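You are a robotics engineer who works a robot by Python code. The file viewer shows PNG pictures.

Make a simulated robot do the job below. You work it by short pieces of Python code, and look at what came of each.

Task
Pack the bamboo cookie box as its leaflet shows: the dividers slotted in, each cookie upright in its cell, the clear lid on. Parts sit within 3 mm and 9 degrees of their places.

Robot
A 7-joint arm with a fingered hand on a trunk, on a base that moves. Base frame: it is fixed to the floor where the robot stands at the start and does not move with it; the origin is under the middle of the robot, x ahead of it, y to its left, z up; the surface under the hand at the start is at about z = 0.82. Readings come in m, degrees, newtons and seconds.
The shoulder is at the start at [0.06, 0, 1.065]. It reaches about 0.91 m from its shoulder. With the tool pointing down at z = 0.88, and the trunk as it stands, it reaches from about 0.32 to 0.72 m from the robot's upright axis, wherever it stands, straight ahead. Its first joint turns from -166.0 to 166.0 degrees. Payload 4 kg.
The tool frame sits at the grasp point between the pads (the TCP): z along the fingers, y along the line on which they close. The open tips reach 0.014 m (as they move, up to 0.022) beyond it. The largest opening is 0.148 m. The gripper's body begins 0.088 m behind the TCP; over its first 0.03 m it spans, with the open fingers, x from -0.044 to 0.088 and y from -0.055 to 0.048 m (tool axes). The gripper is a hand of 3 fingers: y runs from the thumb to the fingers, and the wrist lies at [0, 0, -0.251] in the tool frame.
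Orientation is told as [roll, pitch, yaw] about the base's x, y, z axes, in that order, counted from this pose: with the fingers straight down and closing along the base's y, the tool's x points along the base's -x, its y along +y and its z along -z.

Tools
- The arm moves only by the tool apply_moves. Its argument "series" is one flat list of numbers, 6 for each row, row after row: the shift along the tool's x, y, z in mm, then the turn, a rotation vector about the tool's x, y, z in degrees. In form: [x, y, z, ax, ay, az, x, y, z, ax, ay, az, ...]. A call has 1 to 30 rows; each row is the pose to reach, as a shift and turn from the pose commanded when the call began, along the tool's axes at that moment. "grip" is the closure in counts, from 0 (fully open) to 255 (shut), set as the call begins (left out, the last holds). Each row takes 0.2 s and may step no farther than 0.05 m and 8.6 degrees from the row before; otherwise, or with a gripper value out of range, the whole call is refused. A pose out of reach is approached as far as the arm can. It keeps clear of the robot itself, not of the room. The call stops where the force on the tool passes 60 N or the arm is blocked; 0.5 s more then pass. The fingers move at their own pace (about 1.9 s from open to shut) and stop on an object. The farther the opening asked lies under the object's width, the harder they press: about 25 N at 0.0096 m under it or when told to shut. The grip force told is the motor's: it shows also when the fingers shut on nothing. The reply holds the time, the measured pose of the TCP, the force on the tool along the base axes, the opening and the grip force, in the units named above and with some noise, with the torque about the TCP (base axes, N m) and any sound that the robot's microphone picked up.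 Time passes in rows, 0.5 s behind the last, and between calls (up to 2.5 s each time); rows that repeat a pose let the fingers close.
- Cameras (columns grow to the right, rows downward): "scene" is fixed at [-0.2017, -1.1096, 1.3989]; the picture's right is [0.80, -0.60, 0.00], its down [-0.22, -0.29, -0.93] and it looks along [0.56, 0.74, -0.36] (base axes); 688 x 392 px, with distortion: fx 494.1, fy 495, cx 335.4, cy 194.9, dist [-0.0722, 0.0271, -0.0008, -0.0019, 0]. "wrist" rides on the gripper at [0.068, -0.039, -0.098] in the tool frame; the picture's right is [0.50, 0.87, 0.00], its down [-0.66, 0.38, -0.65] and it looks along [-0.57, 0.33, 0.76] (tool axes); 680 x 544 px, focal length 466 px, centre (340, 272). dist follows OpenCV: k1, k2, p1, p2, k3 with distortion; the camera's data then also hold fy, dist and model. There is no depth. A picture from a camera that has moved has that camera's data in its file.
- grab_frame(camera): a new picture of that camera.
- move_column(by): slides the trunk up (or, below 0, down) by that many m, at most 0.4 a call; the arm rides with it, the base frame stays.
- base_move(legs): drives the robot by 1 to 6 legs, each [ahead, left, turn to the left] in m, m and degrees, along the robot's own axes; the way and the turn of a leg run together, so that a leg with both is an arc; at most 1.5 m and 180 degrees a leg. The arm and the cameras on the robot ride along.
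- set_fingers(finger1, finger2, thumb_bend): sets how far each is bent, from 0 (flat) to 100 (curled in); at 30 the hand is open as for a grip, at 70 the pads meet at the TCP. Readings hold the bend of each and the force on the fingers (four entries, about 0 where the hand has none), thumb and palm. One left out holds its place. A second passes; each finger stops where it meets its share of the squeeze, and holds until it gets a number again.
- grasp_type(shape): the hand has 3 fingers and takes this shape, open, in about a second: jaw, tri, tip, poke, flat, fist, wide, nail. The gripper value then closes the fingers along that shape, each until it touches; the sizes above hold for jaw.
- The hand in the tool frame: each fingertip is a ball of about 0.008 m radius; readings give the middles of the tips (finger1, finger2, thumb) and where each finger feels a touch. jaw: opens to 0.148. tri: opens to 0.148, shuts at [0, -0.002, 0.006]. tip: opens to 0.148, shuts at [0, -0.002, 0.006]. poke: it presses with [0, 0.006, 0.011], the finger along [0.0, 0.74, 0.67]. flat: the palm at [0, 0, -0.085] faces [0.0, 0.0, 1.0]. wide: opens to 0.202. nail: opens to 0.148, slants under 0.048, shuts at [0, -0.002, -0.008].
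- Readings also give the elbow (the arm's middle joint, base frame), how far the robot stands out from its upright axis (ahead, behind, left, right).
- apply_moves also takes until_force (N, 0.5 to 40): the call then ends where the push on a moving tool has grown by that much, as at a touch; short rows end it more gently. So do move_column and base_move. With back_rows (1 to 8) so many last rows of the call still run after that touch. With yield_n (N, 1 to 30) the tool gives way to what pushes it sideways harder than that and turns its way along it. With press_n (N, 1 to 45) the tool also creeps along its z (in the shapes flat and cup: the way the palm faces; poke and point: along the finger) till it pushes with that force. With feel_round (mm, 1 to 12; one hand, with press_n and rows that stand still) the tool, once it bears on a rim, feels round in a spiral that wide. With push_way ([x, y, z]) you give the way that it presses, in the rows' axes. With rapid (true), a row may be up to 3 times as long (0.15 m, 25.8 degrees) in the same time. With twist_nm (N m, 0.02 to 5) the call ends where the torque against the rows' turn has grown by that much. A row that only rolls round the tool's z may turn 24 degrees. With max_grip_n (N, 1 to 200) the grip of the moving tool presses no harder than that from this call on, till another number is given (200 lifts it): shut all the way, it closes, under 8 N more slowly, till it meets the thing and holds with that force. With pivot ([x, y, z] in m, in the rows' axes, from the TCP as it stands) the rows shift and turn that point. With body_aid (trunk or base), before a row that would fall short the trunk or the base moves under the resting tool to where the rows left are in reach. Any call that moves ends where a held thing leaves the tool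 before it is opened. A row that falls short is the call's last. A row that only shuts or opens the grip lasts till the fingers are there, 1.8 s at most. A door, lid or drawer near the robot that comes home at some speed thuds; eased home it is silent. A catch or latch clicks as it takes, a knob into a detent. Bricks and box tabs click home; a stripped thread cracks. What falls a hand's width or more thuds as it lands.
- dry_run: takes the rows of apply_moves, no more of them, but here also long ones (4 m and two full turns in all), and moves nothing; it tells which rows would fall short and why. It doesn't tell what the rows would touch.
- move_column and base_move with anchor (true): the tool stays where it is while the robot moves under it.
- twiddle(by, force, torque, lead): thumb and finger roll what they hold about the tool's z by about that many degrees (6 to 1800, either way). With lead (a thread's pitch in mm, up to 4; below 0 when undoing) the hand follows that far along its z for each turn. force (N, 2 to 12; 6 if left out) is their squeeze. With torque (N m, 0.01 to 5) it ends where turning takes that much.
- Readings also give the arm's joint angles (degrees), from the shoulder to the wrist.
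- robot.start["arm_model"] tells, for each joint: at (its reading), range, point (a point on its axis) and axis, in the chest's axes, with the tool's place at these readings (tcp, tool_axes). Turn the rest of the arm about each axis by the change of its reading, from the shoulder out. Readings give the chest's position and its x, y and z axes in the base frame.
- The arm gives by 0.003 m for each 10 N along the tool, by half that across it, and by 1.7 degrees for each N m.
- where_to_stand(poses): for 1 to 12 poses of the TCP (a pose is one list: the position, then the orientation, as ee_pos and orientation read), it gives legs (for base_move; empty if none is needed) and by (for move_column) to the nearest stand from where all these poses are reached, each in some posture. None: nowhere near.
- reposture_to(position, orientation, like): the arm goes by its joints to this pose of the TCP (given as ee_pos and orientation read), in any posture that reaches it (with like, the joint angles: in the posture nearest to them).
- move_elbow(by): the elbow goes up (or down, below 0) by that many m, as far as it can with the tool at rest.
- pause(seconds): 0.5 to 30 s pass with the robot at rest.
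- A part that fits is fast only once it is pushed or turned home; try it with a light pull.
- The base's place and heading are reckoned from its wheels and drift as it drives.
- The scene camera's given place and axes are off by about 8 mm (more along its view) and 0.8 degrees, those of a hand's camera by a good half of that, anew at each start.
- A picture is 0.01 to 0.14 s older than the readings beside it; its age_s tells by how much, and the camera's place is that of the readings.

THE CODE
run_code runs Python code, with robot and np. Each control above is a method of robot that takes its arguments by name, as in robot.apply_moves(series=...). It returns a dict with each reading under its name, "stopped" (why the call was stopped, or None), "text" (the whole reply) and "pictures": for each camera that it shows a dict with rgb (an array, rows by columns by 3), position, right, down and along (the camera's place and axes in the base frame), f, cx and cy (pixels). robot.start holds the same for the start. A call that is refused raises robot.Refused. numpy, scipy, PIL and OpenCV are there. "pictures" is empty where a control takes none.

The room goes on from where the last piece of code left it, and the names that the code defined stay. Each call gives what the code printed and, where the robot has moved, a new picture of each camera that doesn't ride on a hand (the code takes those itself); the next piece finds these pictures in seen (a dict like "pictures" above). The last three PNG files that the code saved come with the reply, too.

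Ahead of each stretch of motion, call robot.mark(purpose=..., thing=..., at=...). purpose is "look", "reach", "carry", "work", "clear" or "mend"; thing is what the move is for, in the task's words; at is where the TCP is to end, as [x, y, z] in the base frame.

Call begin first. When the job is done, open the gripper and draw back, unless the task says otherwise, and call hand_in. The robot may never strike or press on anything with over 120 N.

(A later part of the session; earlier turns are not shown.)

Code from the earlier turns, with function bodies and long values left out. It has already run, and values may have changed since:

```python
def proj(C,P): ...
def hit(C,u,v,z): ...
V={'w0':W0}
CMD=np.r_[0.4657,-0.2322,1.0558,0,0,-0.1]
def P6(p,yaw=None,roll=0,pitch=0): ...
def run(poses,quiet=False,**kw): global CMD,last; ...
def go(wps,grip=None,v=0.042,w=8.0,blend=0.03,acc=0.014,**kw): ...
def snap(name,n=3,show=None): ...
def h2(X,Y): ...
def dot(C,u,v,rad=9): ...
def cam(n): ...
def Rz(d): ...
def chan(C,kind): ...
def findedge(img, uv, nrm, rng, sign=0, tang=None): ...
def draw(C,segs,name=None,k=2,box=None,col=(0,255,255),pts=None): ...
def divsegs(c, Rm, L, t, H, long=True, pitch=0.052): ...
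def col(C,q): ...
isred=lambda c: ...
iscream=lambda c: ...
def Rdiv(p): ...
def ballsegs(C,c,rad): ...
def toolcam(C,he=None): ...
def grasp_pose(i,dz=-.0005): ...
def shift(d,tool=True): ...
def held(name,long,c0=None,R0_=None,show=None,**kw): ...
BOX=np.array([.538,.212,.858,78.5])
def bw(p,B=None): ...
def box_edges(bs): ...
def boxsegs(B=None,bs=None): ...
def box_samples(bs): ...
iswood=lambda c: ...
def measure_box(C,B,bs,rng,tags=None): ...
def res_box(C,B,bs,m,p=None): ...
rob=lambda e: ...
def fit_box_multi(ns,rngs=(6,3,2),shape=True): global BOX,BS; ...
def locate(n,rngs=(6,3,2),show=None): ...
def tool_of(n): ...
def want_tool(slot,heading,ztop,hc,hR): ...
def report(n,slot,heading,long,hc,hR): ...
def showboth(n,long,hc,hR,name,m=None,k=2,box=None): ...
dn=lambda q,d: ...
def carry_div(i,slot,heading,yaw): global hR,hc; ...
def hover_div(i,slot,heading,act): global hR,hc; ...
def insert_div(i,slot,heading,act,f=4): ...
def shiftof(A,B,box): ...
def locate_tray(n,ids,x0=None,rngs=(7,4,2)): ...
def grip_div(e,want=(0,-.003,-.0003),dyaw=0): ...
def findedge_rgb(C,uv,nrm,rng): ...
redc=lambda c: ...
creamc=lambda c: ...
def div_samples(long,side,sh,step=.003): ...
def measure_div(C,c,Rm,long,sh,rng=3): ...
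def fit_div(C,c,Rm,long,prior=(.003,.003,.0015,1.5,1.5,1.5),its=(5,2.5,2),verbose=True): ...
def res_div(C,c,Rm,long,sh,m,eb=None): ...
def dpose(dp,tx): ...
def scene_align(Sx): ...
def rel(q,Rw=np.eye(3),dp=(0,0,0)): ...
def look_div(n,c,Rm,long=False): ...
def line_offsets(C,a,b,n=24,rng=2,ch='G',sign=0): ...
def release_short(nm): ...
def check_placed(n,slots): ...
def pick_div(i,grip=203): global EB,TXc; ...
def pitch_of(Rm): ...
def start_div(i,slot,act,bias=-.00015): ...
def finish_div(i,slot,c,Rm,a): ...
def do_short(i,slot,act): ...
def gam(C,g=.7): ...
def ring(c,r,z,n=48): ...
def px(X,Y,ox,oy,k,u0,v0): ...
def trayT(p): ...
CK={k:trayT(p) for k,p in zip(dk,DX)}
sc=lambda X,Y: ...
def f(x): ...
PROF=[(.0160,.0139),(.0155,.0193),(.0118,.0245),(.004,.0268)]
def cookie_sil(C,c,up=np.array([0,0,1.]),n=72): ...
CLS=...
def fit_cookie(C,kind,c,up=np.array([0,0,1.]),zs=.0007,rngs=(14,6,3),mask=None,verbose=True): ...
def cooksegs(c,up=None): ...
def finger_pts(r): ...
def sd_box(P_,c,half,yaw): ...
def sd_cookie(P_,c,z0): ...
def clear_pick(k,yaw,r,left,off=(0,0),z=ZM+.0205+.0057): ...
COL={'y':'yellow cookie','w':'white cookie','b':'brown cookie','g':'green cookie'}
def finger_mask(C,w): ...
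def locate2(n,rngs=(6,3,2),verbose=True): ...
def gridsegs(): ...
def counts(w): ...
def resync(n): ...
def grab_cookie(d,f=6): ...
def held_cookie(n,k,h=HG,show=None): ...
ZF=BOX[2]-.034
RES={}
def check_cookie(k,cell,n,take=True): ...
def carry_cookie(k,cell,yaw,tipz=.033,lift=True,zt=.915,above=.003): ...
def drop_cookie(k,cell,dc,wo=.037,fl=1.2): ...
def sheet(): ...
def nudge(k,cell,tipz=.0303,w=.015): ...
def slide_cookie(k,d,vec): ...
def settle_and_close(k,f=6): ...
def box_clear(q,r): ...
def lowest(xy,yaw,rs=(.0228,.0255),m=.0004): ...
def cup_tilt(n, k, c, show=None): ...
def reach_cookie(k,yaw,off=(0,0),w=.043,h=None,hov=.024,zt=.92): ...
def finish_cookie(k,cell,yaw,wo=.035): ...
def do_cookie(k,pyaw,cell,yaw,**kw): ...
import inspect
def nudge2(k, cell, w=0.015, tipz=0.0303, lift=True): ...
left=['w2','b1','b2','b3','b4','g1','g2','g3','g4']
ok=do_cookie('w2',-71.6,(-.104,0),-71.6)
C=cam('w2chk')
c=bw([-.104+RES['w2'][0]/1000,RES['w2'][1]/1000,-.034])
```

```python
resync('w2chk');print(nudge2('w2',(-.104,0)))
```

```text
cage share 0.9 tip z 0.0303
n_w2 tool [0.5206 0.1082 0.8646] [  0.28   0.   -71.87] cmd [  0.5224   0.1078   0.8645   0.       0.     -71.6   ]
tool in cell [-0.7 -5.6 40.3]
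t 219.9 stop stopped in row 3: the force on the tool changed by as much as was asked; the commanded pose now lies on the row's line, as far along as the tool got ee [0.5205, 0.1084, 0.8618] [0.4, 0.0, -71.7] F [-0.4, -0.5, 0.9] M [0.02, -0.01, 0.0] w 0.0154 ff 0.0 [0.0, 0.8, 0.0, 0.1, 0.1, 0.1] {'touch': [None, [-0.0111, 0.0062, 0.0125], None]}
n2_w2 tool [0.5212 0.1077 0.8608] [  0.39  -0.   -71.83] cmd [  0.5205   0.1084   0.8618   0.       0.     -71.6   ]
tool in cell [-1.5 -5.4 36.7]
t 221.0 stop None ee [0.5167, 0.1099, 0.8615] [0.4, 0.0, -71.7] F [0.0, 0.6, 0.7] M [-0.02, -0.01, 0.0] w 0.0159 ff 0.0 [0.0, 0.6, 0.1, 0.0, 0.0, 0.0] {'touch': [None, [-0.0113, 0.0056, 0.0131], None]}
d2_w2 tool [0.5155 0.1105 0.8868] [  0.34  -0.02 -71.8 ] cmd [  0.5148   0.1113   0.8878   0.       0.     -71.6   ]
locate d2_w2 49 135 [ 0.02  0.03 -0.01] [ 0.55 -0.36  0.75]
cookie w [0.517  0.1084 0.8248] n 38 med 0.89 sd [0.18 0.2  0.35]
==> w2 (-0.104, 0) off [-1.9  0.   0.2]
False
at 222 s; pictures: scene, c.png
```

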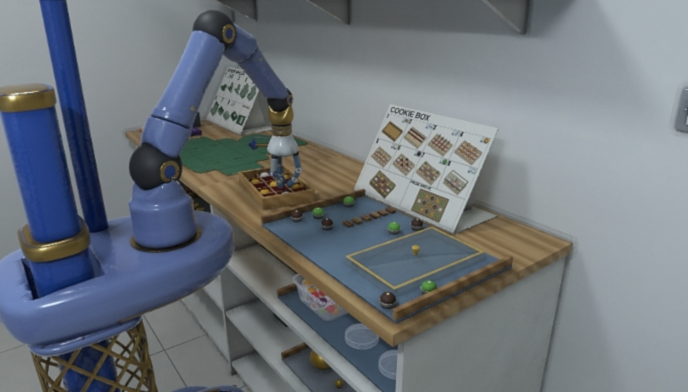

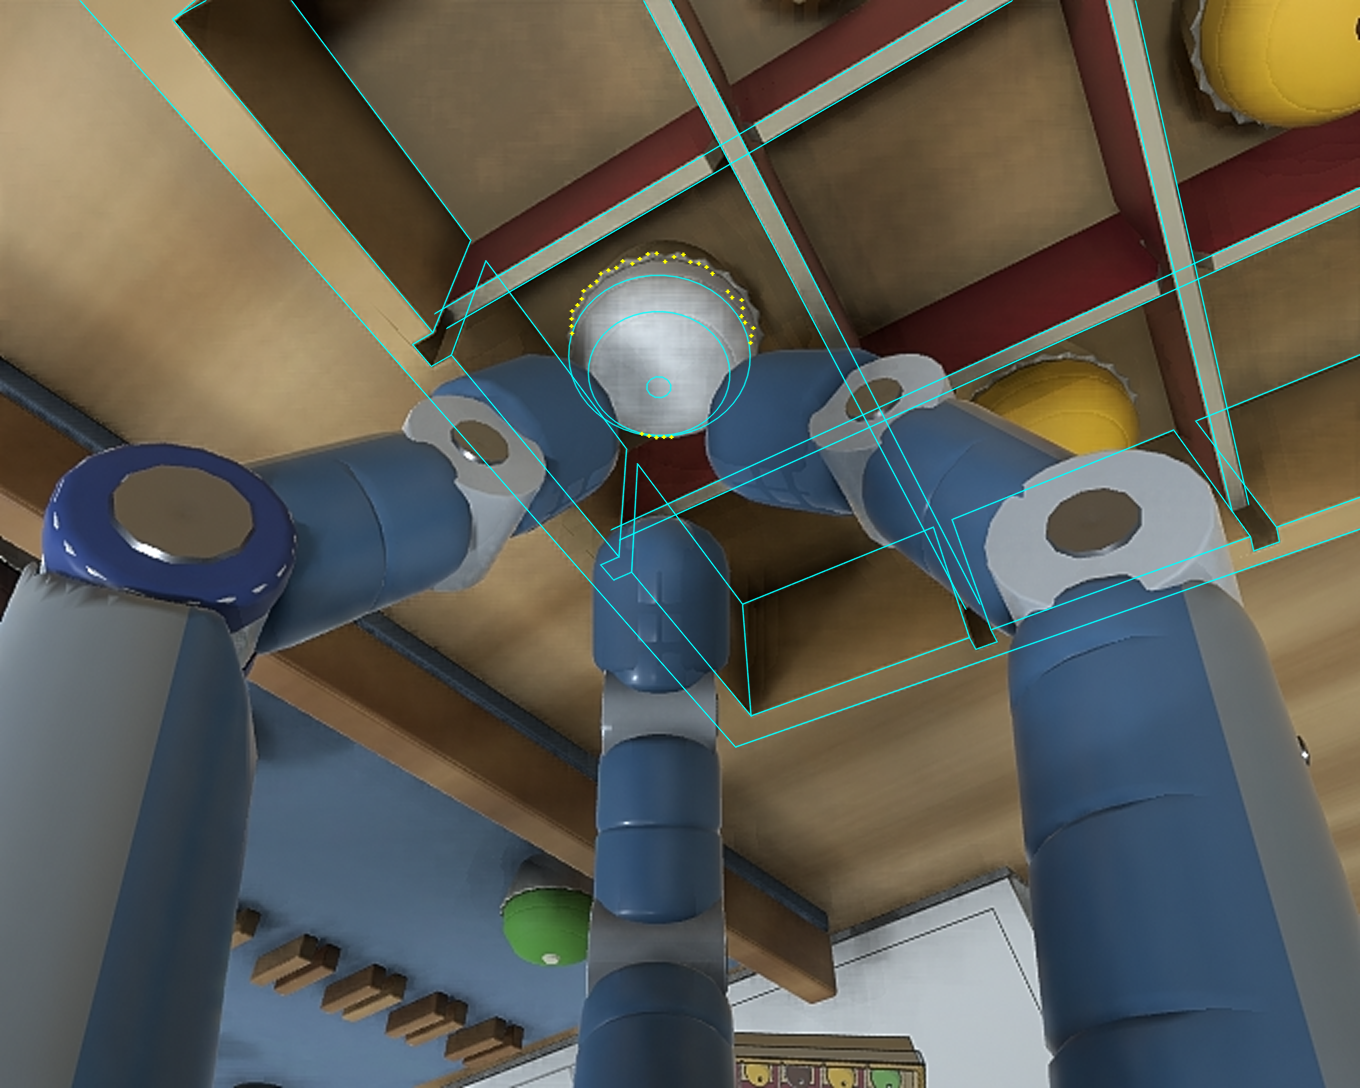

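```python
print(PROF)
snap('w2b',4);locate2('w2b')
for n,k,cell,f in (('w2b','w2',(-.104,0),'a.png'),('d2_w1','w1',(.104,0),'b.png')):
    C=cam(n);c=bw([cell[0],cell[1],-.034]);uv=proj(C,c[None]+[0,0,.018])[0].astype(int)
    draw(C,cooksegs(c)+ring(c,.0134,c[2]),f,8,(uv[0]-65,uv[1]-65,uv[0]+65,uv[1]+65))
```

```text
[(0.016, 0.0139), (0.0155, 0.0193), (0.0118, 0.0245), (0.004, 0.0268)]
w2b tool [0.5155 0.1105 0.8868] [  0.34  -0.02 -71.8 ] cmd [  0.516    0.1102   0.8875   0.       0.     -71.6   ]
locate w2b 49 132 [ 0.02  0.03 -0.01] [ 0.54 -0.37  0.75]
at 222 s; pictures: a.png, b.png
```

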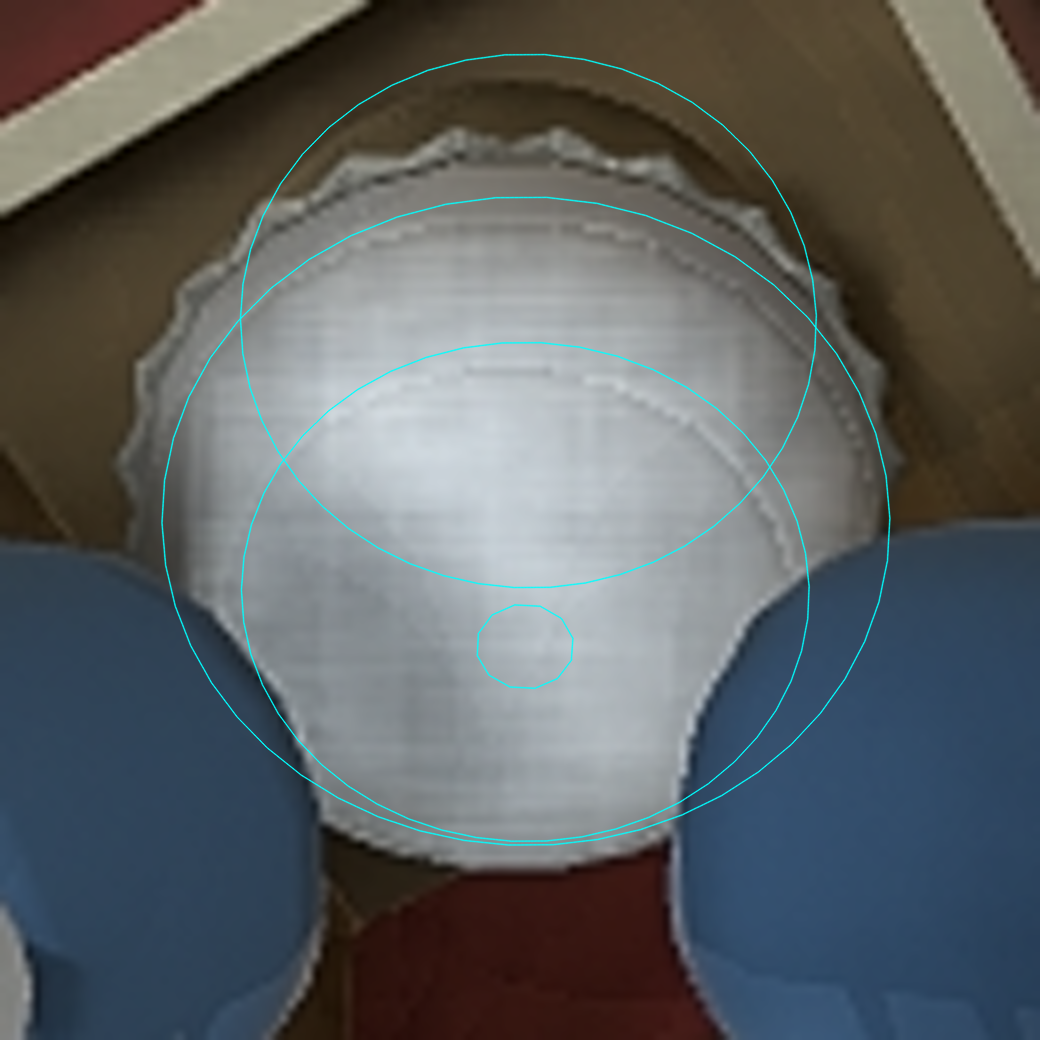

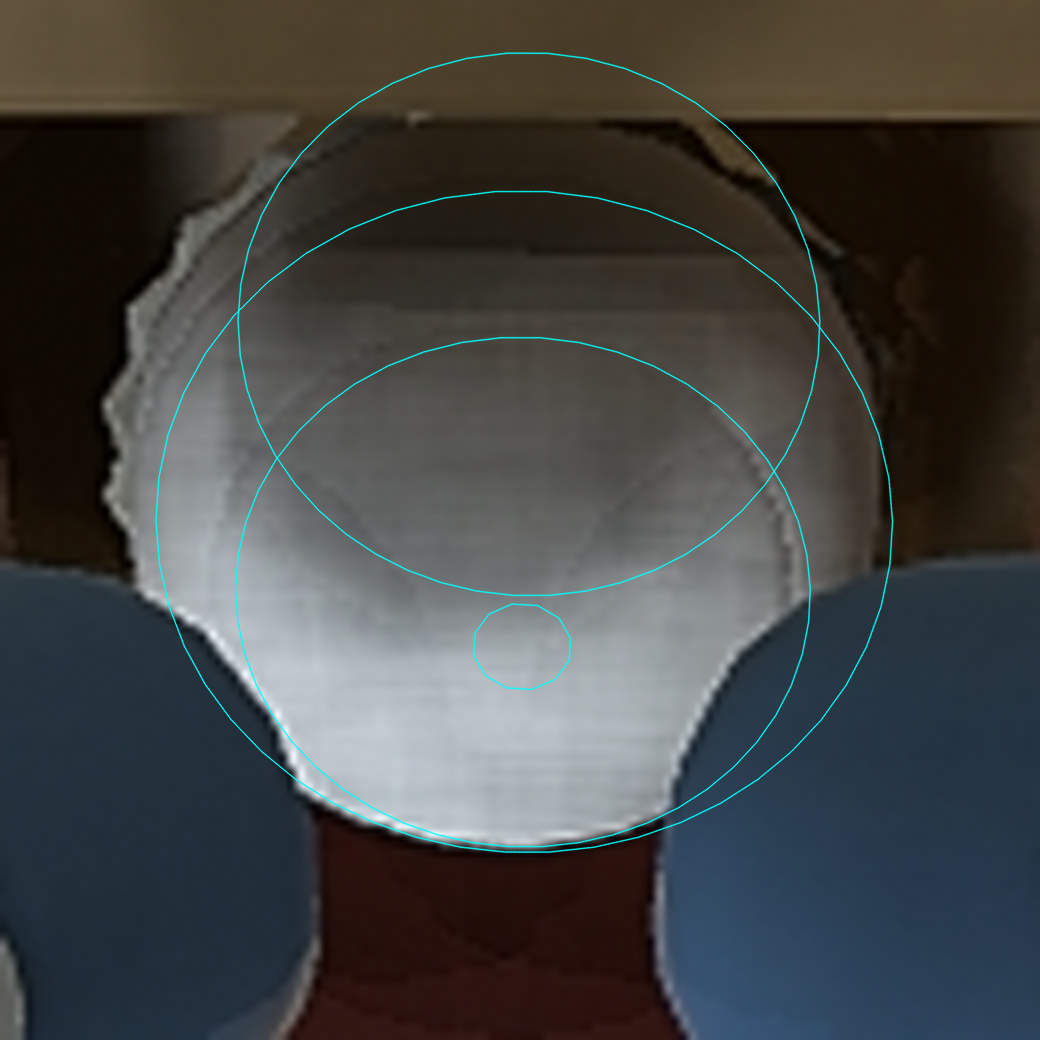

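```python
RES['w1']=np.array([.3,.85,0]);RES['w2']=np.array([-1.2,-.8,0])
left=['b1','b2','b3','b4','g1','g2','g3','g4']
for k in left:
    print(k,CK[k],[(y,round(clear_pick(k,y,.0295,left)[0]*1000,1)) for y in (-140,-121.5,-110,-101.6,-86.6,-70,-56.6,-41.6,-26.6)])
```

```text
b1 [ 0.46385035 -0.04138872] [(-140, np.float64(-0.7)), (-121.5, np.float64(6.3)), (-110, np.float64(1.4)), (-101.6, np.float64(-1.3)), (-86.6, np.float64(-4.9)), (-70, np.float64(-5.6)), (-56.6, np.float64(-5.6)), (-41.6, np.float64(-5.4)), (-26.6, np.float64(-2.8))]
b2 [ 0.49705029 -0.13699076] [(-140, np.float64(39.5)), (-121.5, np.float64(33.5)), (-110, np.float64(26.3)), (-101.6, np.float64(21.7)), (-86.6, np.float64(16.4)), (-70, np.float64(16.5)), (-56.6, np.float64(21.3)), (-41.6, np.float64(29.8)), (-26.6, np.float64(37.1))]
b3 [ 0.681271   -0.28856887] [(-140, np.float64(-0.6)), (-121.5, np.float64(-1.9)), (-110, np.float64(-1.3)), (-101.6, np.float64(-0.2)), (-86.6, np.float64(5.6)), (-70, np.float64(14.7)), (-56.6, np.float64(9.8)), (-41.6, np.float64(3.7)), (-26.6, np.float64(0.2))]
b4 [ 0.37623314 -0.50177773] [(-140, np.float64(-4.1)), (-121.5, np.float64(-6.0)), (-110, np.float64(-3.8)), (-101.6, np.float64(-1.1)), (-86.6, np.float64(3.4)), (-70, np.float64(9.9)), (-56.6, np.float64(12.8)), (-41.6, np.float64(4.9)), (-26.6, np.float64(-0.7))]
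g1 [ 0.52228359 -0.06200944] [(-140, np.float64(12.4)), (-121.5, np.float64(4.6)), (-110, np.float64(2.6)), (-101.6, np.float64(3.4)), (-86.6, np.float64(8.7)), (-70, np.float64(6.4)), (-56.6, np.float64(6.2)), (-41.6, np.float64(7.9)), (-26.6, np.float64(11.8))]
g2 [ 0.64295563 -0.05079798] [(-140, np.float64(2.4)), (-121.5, np.float64(10.3)), (-110, np.float64(4.9)), (-101.6, np.float64(1.8)), (-86.6, np.float64(-1.6)), (-70, np.float64(-3.8)), (-56.6, np.float64(-4.0)), (-41.6, np.float64(-2.5)), (-26.6, np.float64(0.5))]
g3 [ 0.61786495 -0.26637926] [(-140, np.float64(13.1)), (-121.5, np.float64(11.7)), (-110, np.float64(12.4)), (-101.6, np.float64(13.7)), (-86.6, np.float64(18.0)), (-70, np.float64(11.7)), (-56.6, np.float64(7.1)), (-41.6, np.float64(7.1)), (-26.6, np.float64(12.6))]
g4 [ 0.47352527 -0.52225014] [(-140, np.float64(-9.0)), (-121.5, np.float64(-9.0)), (-110, np.float64(-9.0)), (-101.6, np.float64(-9.0)), (-86.6, np.float64(-9.0)), (-70, np.float64(-8.5)), (-56.6, np.float64(-8.5)), (-41.6, np.float64(-8.5)), (-26.6, np.float64(-9.0))]
at 222 s; pictures: none, as the robot has not moved
```

```python
resync('w2b')
ok=do_cookie('b1',-121.5,(0,-.052),-101.6);print(ok);sheet()
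```

```text
r_b1 tool [ 0.4644 -0.0414  0.8744] [   0.06    0.01 -121.78] cmd [   0.4639   -0.0414    0.8749    0.        0.     -121.5   ]
cookie b [ 0.4596 -0.041   0.8282] n 63 med 0.04 sd [0.06 0.24 0.33]
moved by [-4.3  0.4] in tool [-2.2 -4.4 46.3]
g_b1 tool [ 0.4601 -0.0399  0.8513] [   0.15    0.04 -121.77] cmd [   0.459    -0.041     0.8514    0.        0.     -121.5   ]
cookie b [-0.0013  0.0002  0.0236] n 52 med 0.21 sd [0.21 0.11 0.26]
t 227.7 stop None ee [0.4594, -0.0419, 0.8519] [0.2, 0.1, -121.7] F [-0.1, 0.0, 0.5] M [0.0, 0.01, 0.02] w 0.0295 ff 5.6 [4.7, 4.6, 0.0, 0.1, 4.3, 0.1] {'touch': [[0.014, 0.0081, 0.0069], [-0.0152, 0.0077, 0.0073], [0.0006, -0.0161, 0.0079]]}
[[0.0192, 0.0115, 0.0063], [-0.0202, 0.0102, 0.005], [-0.0003, -0.0208, 0.0049]]
c_b1 tool [0.5884 0.2039 0.8667] [  -0.17    0.14 -102.  ] cmd [   0.5893    0.2017    0.8672    0.        0.     -101.6   ]
locate c_b1 66 118 [-0.22  0.05 -0.06] [ 1.58 -0.62  0.7 ]
cookie b [-0.0002  0.0002  0.0223] n 34 med 0.29 sd [0.25 0.14 0.31]
w 0.0299 ff [4.8, 4.7, 0.0, 0.0, 4.5, 0.1] over cell [ 1.3 -0.5 20.5]
tilt [-0.67 -0.64] comp [-2.  -2.1  0. ] tip z 0.0328
e_b1 tool [0.5871 0.1997 0.8625] [   0.01    0.11 -102.01] cmd [   0.5867    0.2005    0.8631    0.        0.     -101.6   ]
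cookie b [0.0001 0.0005 0.0228] n 35 med 0.27 sd [0.26 0.14 0.31]
at release [-1.6  1.3 15.7] [0.4, 1.0, 0.2] [2.3, 2.3, 0.0, 0.0, 2.1, 0.1] [-0.65 -0.7 ]
t 232.6 stop None ee [0.586, 0.2006, 0.8652] [0.0, 0.2, -101.9] F [0.3, 1.1, 0.1] M [0.02, 0.03, 0.0] w 0.0341 ff 0.0 [0.0, 0.4, 0.1, 0.0, 0.0, 0.0] {'touch': [None, [-0.0227, 0.0078, 0.0151], None]}
d_b1 tool [0.587  0.1998 0.8627] [   0.      0.11 -102.  ] cmd [   0.5867    0.2005    0.8631    0.        0.     -101.6   ]
locate d_b1 70 123 [-0.16  0.08 -0.08] [0.16 0.93 0.55]
cookie b [0.5919 0.1992 0.825 ] n 47 med 0.27 sd [0.09 0.28 0.34]
==> b1 (0, -0.052) off [-2.  -3.   0.4]
fall shift in tool [-0.4  4.4 -0. ]
False
at 233 s; pictures: scene, s.png
```

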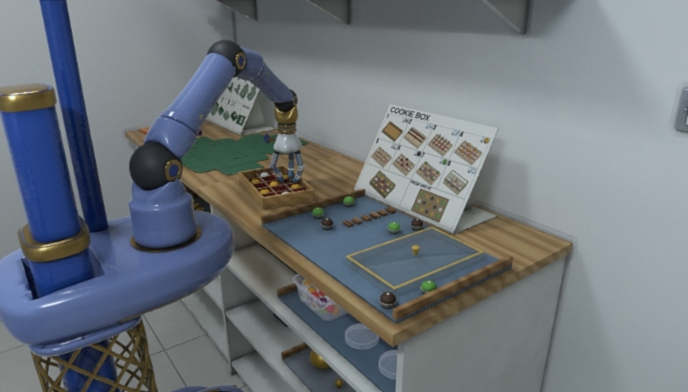

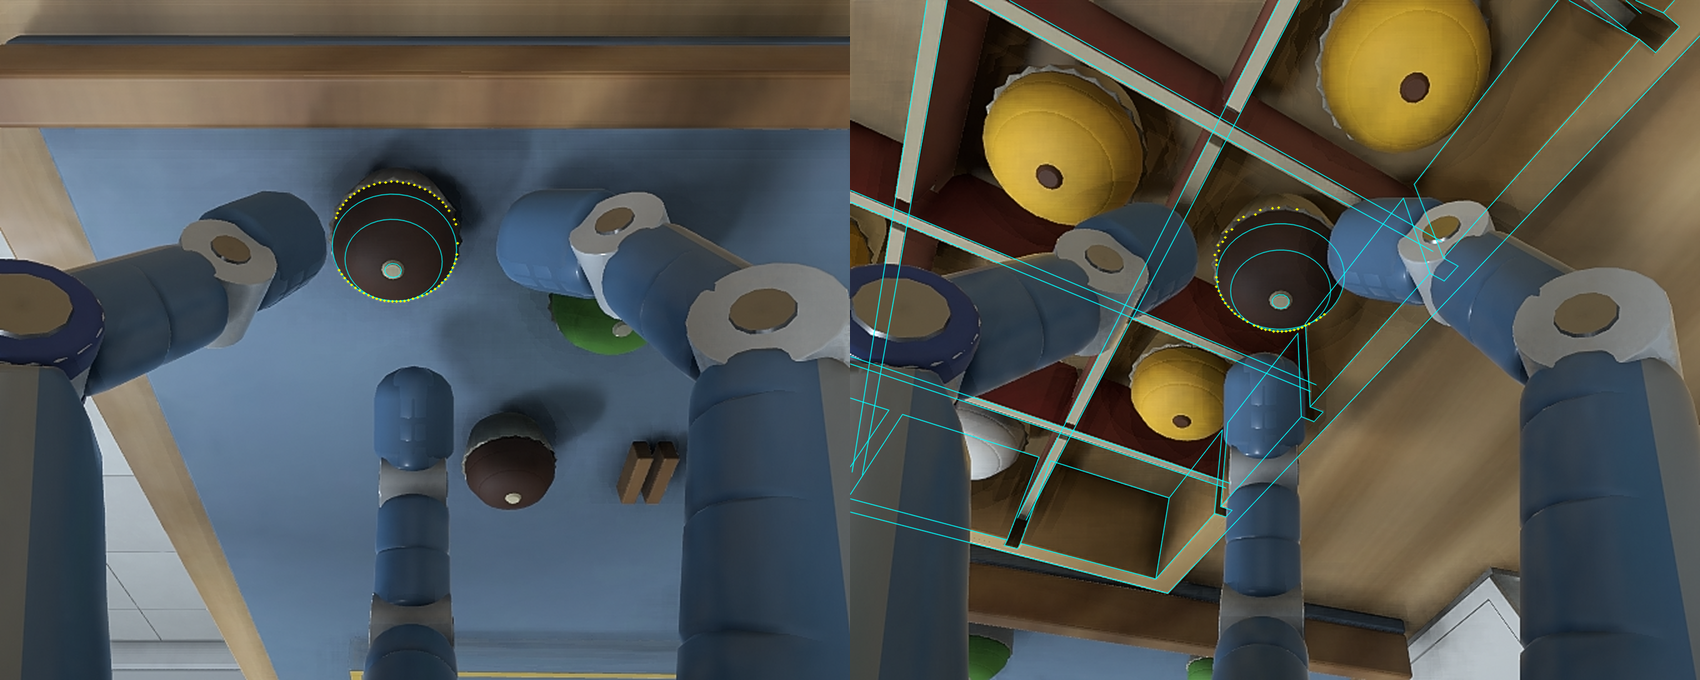

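```python
print(nudge2('b1',(0,-.052)))
```

```text
cage share 1.0 tip z 0.0303
n_b1 tool [0.5905 0.1986 0.8629] [  -0.14    0.07 -102.08] cmd [   0.5919    0.1992    0.8632    0.        0.     -101.6   ]
tool in cell [-2.4 -2.8 38.3]
t 235.9 stop stopped in row 3: the force on the tool changed by as much as was asked; the commanded pose now lies on the row's line, as far along as the tool got ee [0.5911, 0.1997, 0.861] [0.0, 0.1, -101.9] F [-0.2, -1.4, 1.1] M [0.01, -0.01, 0.02] w 0.0155 ff 0.1 [0.1, 0.7, 0.0, 0.1, 0.7, 0.0] {'touch': [None, [-0.0098, 0.0068, 0.012], [-0.0004, -0.0129, 0.0123]]}
n2_b1 tool [0.5907 0.1994 0.8611] [  -0.06    0.09 -101.97] cmd [   0.5911    0.1997    0.861     0.        0.     -101.6   ]
tool in cell [-2.2 -3.2 36.4]
t 236.7 stop None ee [0.5878, 0.2018, 0.8608] [0.0, 0.1, -101.9] F [-0.3, -1.5, 2.0] M [0.03, -0.05, -0.01] w 0.0144 ff 0.1 [0.1, 0.6, 0.0, 0.1, 0.3, 0.0] {'touch': [None, [-0.0107, 0.0071, 0.0126], None]}
d2_b1 tool [0.5871 0.2024 0.8873] [  -0.1     0.2  -101.94] cmd [   0.5878    0.2031    0.887     0.        0.     -101.6   ]
locate d2_b1 64 119 [-0.15  0.02 -0.1 ] [ 1.03  0.09 -0.17]
cookie b [0.5886 0.2009 0.8248] n 20 med 0.13 sd [0.13 0.28 0.39]
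==> b1 (0, -0.052) off [-1.   0.5  0.2]
True
at 238 s; pictures: scene, c.png
```

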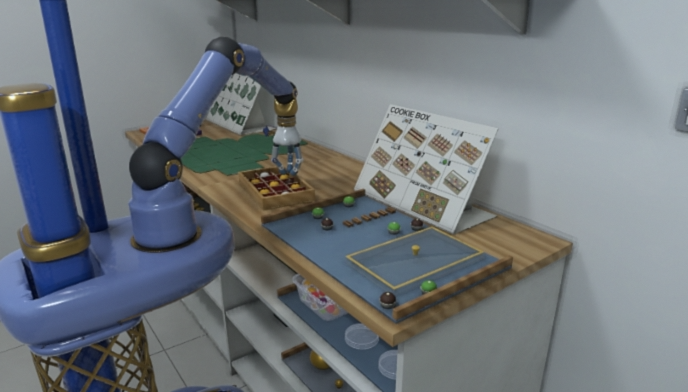

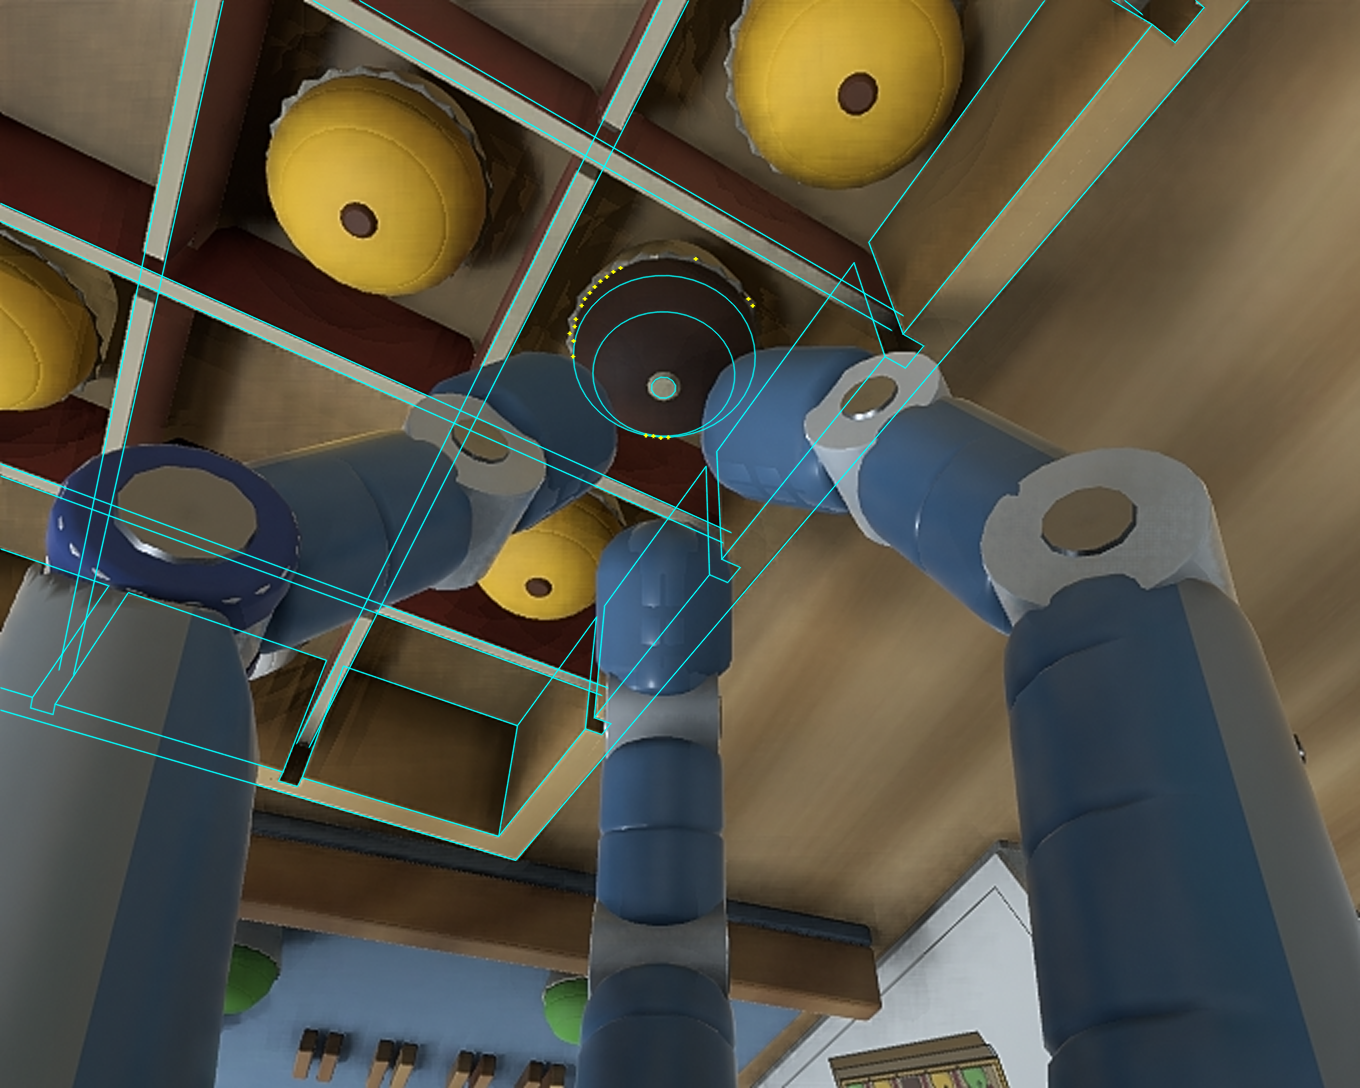

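```python
print([(y,lowest(bw([.052,0,0])[:2],y)) for y in (-86.6,-71.6,-56.6)])
ok=do_cookie('b3',-68,(.052,0),-56.6);print(ok);sheet()
```

```text
[(-86.6, np.float64(0.03279999999999998)), (-71.6, np.float64(0.03279999999999998)), (-56.6, np.float64(0.03279999999999998))]
r_b3 tool [ 0.6796 -0.2905  0.8754] [  0.1    0.23 -68.06] cmd [  0.6813  -0.2886   0.8749   0.       0.     -68.    ]
cookie b [ 0.6802 -0.2891  0.8285] n 76 med 0.23 sd [0.17 0.14 0.29]
moved by [-1.1 -0.6] in tool [ 0.8  0.9 46.9]
g_b3 tool [ 0.681  -0.2876  0.8521] [  0.14   0.25 -68.12] cmd [  0.6818  -0.2872   0.8508   0.       0.     -68.    ]
cookie b [-0.0006 -0.0005  0.0234] n 63 med 0.22 sd [0.18 0.1  0.22]
t 244.2 stop None ee [0.6806, -0.2886, 0.851] [0.3, 0.2, -67.9] F [0.5, 1.2, 0.3] M [0.0, 0.0, 0.03] w 0.0272 ff 6.3 [5.0, 5.0, 0.0, 0.0, 5.5, 0.0] {'touch': [[0.0158, 0.0095, 0.0078], [-0.014, 0.0101, 0.0078], [-0.0001, -0.0149, 0.0059]]}
[[0.019, 0.0106, 0.0062], [-0.0196, 0.0108, 0.0055], [0.0, -0.0208, 0.0061]]
c_b3 tool [0.5486 0.2601 0.867 ] [  0.41   0.26 -56.87] cmd [  0.5488   0.2631   0.8672   0.       0.     -56.6   ]
locate c_b3 76 184 [-0.03 -0.09 -0.02] [ 0.94  0.77 -0.19]
cookie b [-0.0009  0.0025  0.0239] n 29 med 0.26 sd [0.27 0.15 0.34]
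w 0.0275 ff [4.8, 4.8, 0.0, 0.0, 4.1, 0.0] over cell [-0.8 -3.7 18.3]
tilt [-0.04  0.39] comp [0.3 1.6 0. ] tip z 0.0328
e_b3 tool [0.5458 0.2641 0.8631] [  0.37   0.2  -56.98] cmd [  0.5473   0.2635   0.8631   0.       0.     -56.6   ]
cookie b [-0.0014  0.0028  0.0249] n 25 med 0.25 sd [0.29 0.16 0.37]
at release [ 1.6 -0.7 13.9] [0.5, 0.3, -0.8] [2.4, 2.2, 0.0, 0.1, 2.2, 0.0] [-0.01  0.76]
t 250.2 stop None ee [0.5462, 0.2642, 0.8642] [0.5, 0.2, -56.8] F [-0.1, -0.2, 0.0] M [0.0, 0.01, -0.03] w 0.0337 ff 0.1 [0.0, 0.1, 0.1, 0.0, 0.0, 0.1] {}
d_b3 tool [0.5459 0.2643 0.8628] [  0.38   0.21 -56.98] cmd [  0.5473   0.2635   0.8631   0.       0.     -56.6   ]
locate d_b3 78 173 [ 0.04 -0.1   0.05] [ 0.69 -0.24  0.42]
cookie b [0.5452 0.2617 0.825 ] n 44 med 0.25 sd [0.2  0.11 0.28]
==> b3 (0.052, 0) off [-2.1  3.2  0.3]
fall shift in tool [ 0.1 -5.3 -0. ]
False
at 250 s; pictures: scene, s.png
```

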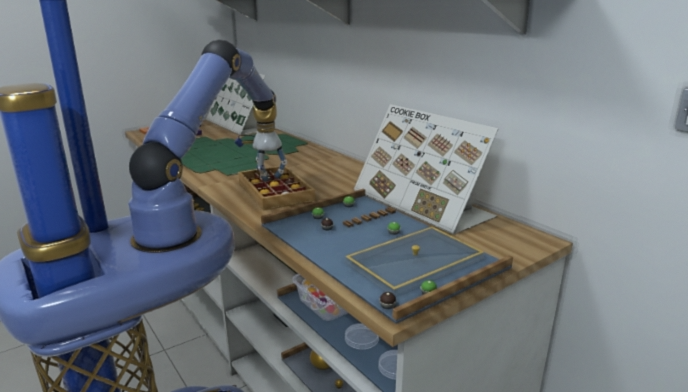

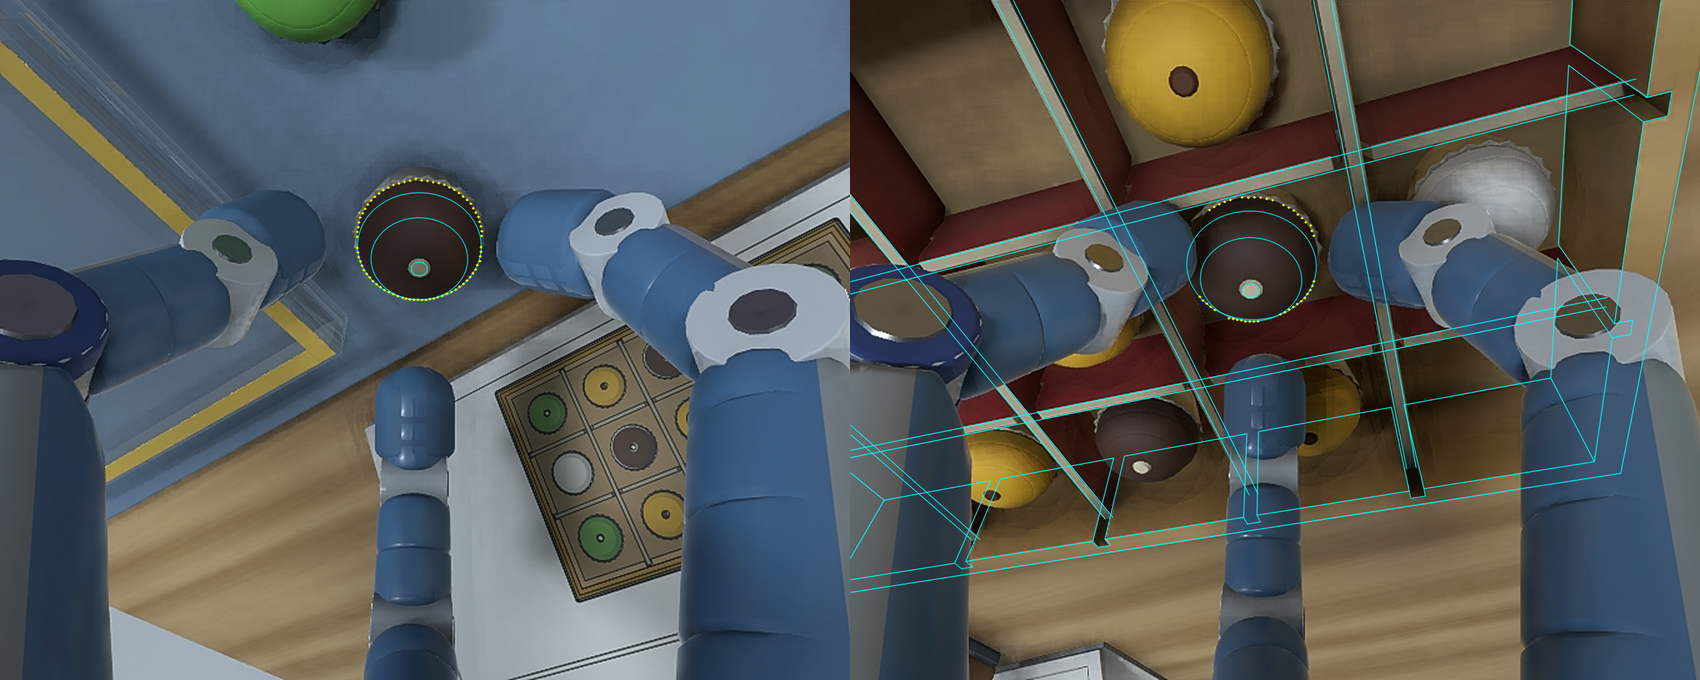

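```python
print(nudge2('b3',(.052,0)))
cells={'y2':(.052,.052),'y4':(0,0),'y5':(-.052,.052),'y1':(.052,-.052),'y3':(-.052,-.052),'w1':(.104,0),'w2':(-.104,0),'b1':(0,-.052),'b3':(.052,0)}
import io,contextlib
for k,cell in cells.items():
    if 'e_'+k in V and 'd_'+k in V:
        with contextlib.redirect_stdout(io.StringIO()):
            n='e_'+k;c2,_=held_cookie(n,k);tl=cup_tilt(n,k,c2);p,Rt=tool_of(n);m='d_'+k
            c0=bw([*cell,-.034]);c,q,med=fit_cookie(cam(m),k[0],c0,mask=finger_mask(V[m],V[m]['r']['gripper_width']),zs=.0004,rngs=(20,8,3))
        sh=Rt.T@(c-(p+Rt@c2))
        ft=np.array(V[n]['r']['fingertips'])
        print(k,'held',(c2*1000).round(1),'tilt',(tl*1000).round(2),'shift',(sh*1000).round(1),'tips r',(np.hypot(ft[:,0],ft[:,1])*1000).round(1),V[n]['r']['finger forces'])
    else: print(k,[x for x in V if x.endswith(k)])
```

```text
cage share 1.0 tip z 0.0303
n_b3 tool [0.5458 0.2637 0.8634] [  0.03   0.07 -56.94] cmd [  0.5452   0.2617   0.8632   0.       0.     -56.6   ]
tool in cell [-0.8  3.  39.3]
t 253.5 stop stopped in row 3: the force on the tool changed by as much as was asked; the commanded pose now lies on the row's line, as far along as the tool got ee [0.5452, 0.2624, 0.8623] [-0.1, 0.1, -56.8] F [0.9, -0.5, 0.9] M [0.0, 0.01, 0.01] w 0.0151 ff 0.0 [0.4, 0.5, 0.0, 0.1, 0.1, 0.1] {'touch': [[0.0105, 0.0056, 0.0119], [-0.0106, 0.0055, 0.0117], None]}
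n2_b3 tool [0.5454 0.2608 0.861 ] [ -0.09   0.11 -56.97] cmd [  0.5452   0.2624   0.8623   0.       0.     -56.6   ]
tool in cell [-2.3  3.3 36.7]
t 254.5 stop None ee [0.5483, 0.2626, 0.8615] [-0.1, 0.1, -56.8] F [-1.6, 0.4, 0.6] M [0.01, -0.04, 0.01] w 0.0155 ff 0.2 [0.2, 0.3, 0.1, 0.0, 0.3, 0.0] {}
d2_b3 tool [0.5484 0.2628 0.8861] [ -0.05   0.14 -57.  ] cmd [  0.5496   0.2643   0.8883   0.       0.     -56.6   ]
locate d2_b3 86 167 [-0.06 -0.07  0.08] [0.49 0.63 1.48]
cookie b [0.5482 0.2632 0.8247] n 39 med 0.19 sd [0.17 0.12 0.37]
==> b3 (0.052, 0) off [-0.1  0.6  0.1]
True
y2 ['r_y2', 'gy2', 'ly2', 'g2y2', 'g3y2', 'c_y2', 'd_y2']
y4 held [-1.2 -0.3 24.7] tilt [-0.6 -0.4] shift [ 4.4  1.5 12.9] tips r [19.9 20.7 21.8] [4.1, 3.9, 0.1, 0.0, 4.3, 0.0]
y5 held [ 0.9  0.2 21.3] tilt [0.5  0.06] shift [-1.2  0.2 16.3] tips r [22.2 22.5 22.1] [1.0, 1.2, 0.1, 0.1, 1.7, 0.1]
y1 held [ 0.7  1.5 23.6] tilt [0.51 0.54] shift [-2.2 -2.7 14.6] tips r [22.9 22.1 20.8] [1.4, 1.5, 0.0, 0.0, 1.2, 0.1]
y3 held [-0.5  0.6 23.5] tilt [-0.02 -0.84] shift [-1.6  2.  15.3] tips r [22.1 23.3 21.6] [1.8, 1.4, 0.0, 0.0, 1.4, 0.0]
w1 held [-1.1  0.8 23. ] tilt [0. 0.] shift [ 4.  -0.8 18.3] tips r [22.1 23.6 22.4] [2.3, 2.1, 0.1, 0.0, 2.3, 0.1]
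w2 held [ 3.3 -0.5 23.2] tilt [0. 0.] shift [-6.4  3.8 16.1] tips r [22.1 21.8 20.8] [1.9, 1.6, 0.0, 0.0, 1.6, 0.0]
b1 held [ 0.1  0.5 22.8] tilt [-0.65 -0.7 ] shift [-0.4  4.4 15.3] tips r [22.5 22.8 20.5] [2.3, 2.3, 0.0, 0.0, 2.1, 0.1]
b3 held [-1.4  2.8 24.9] tilt [-0.01  0.76] shift [ 0.1 -5.5 13.6] tips r [22.8 22.9 20.5] [2.4, 2.2, 0.0, 0.1, 2.2, 0.0]
at 256 s; pictures: scene, c.png
```

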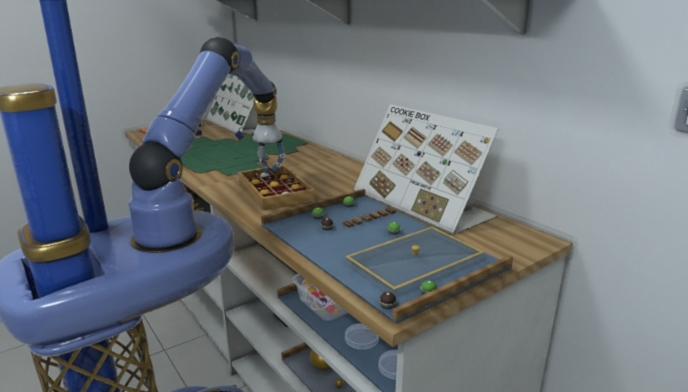

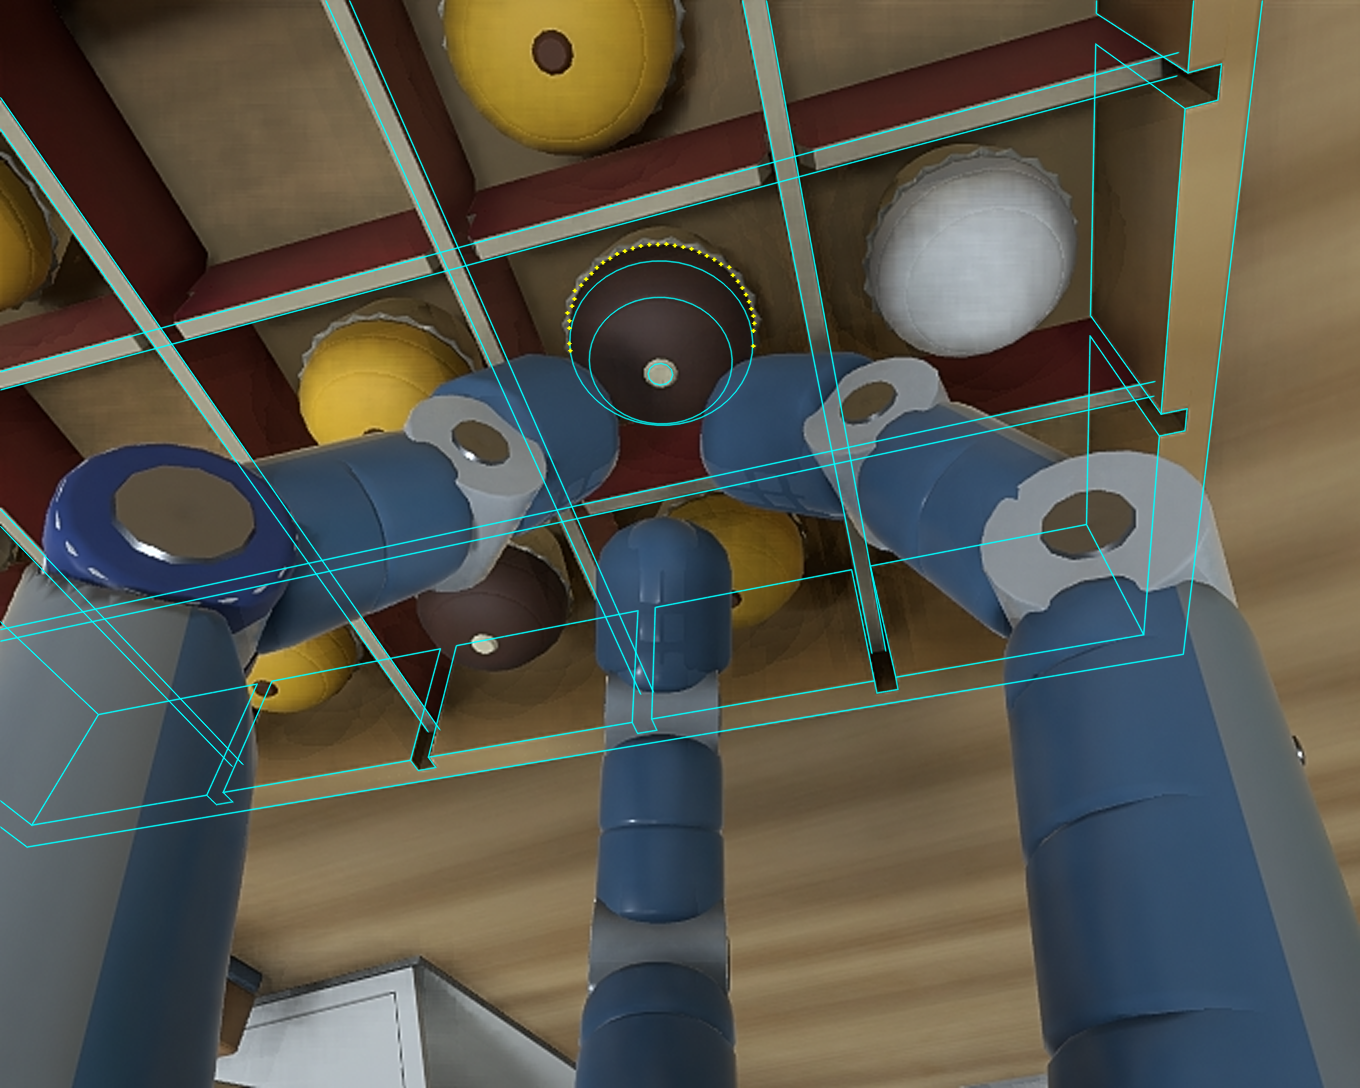

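```python
def dotpos(n,cell,rad=14):
    C=cam(n);c0=bw([*cell,-.034]);u=proj(C,(c0+[0,0,.0279])[None])[0];dd=dot(C,*u,rad=rad)
    return (Rz(BOX[3]).T@(hit(C,*dd,c0[2]+.0279)-c0)*1000)[:2].round(1)
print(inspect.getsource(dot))
print('y2 dot',dotpos('d2_b3',(.052,.052),22),dotpos('d_b3',(.052,.052),26),'b3',dotpos('d2_b3',(.052,0)))
r0=dict(RES)
check_cookie('w1',(.104,0),'d2_b3',take=False);check_cookie('y2',(.052,.052),'d2_b3',take=False);RES.update(r0)
ok=do_cookie('b2',-41.6,(0,.052),-41.6);print(ok);sheet()
```

```text
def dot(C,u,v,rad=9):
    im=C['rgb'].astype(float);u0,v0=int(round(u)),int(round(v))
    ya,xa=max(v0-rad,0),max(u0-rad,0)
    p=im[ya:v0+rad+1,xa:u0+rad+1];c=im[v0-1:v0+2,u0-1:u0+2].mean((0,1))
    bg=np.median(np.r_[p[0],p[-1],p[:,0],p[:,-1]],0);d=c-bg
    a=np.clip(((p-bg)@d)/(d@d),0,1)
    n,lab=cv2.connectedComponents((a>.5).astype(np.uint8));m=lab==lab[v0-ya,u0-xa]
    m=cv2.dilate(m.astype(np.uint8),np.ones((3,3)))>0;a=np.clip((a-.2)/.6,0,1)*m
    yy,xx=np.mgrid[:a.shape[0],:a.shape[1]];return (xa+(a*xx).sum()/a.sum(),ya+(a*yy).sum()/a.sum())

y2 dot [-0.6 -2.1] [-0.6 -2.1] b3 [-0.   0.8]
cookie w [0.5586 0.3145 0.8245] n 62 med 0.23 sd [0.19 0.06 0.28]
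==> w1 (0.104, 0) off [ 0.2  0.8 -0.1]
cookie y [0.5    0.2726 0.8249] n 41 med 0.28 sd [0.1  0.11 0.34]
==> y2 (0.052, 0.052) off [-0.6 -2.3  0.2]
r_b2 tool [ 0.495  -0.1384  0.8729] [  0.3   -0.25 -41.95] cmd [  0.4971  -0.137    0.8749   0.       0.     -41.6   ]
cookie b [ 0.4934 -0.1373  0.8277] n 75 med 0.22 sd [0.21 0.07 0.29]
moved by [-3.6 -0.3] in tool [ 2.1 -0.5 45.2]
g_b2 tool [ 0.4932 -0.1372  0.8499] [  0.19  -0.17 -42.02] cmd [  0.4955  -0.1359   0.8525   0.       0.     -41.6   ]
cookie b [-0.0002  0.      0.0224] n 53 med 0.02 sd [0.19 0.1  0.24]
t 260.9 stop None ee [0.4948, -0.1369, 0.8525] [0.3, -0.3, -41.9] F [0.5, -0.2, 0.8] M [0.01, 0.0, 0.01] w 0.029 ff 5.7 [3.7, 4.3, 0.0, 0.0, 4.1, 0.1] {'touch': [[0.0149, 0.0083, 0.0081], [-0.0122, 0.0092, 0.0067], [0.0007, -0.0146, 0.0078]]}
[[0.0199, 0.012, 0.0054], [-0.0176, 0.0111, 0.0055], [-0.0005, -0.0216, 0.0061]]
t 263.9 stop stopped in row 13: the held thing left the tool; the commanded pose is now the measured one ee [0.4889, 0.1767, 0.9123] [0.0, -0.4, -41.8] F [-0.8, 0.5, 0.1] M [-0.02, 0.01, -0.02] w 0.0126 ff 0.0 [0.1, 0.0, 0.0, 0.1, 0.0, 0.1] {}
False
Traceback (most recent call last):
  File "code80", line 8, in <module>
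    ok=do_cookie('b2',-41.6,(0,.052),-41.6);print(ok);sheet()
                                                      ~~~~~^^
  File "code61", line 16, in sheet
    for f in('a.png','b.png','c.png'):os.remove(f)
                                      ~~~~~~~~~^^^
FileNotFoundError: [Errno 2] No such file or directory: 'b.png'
at 264 s; pictures: scene, c.png
```

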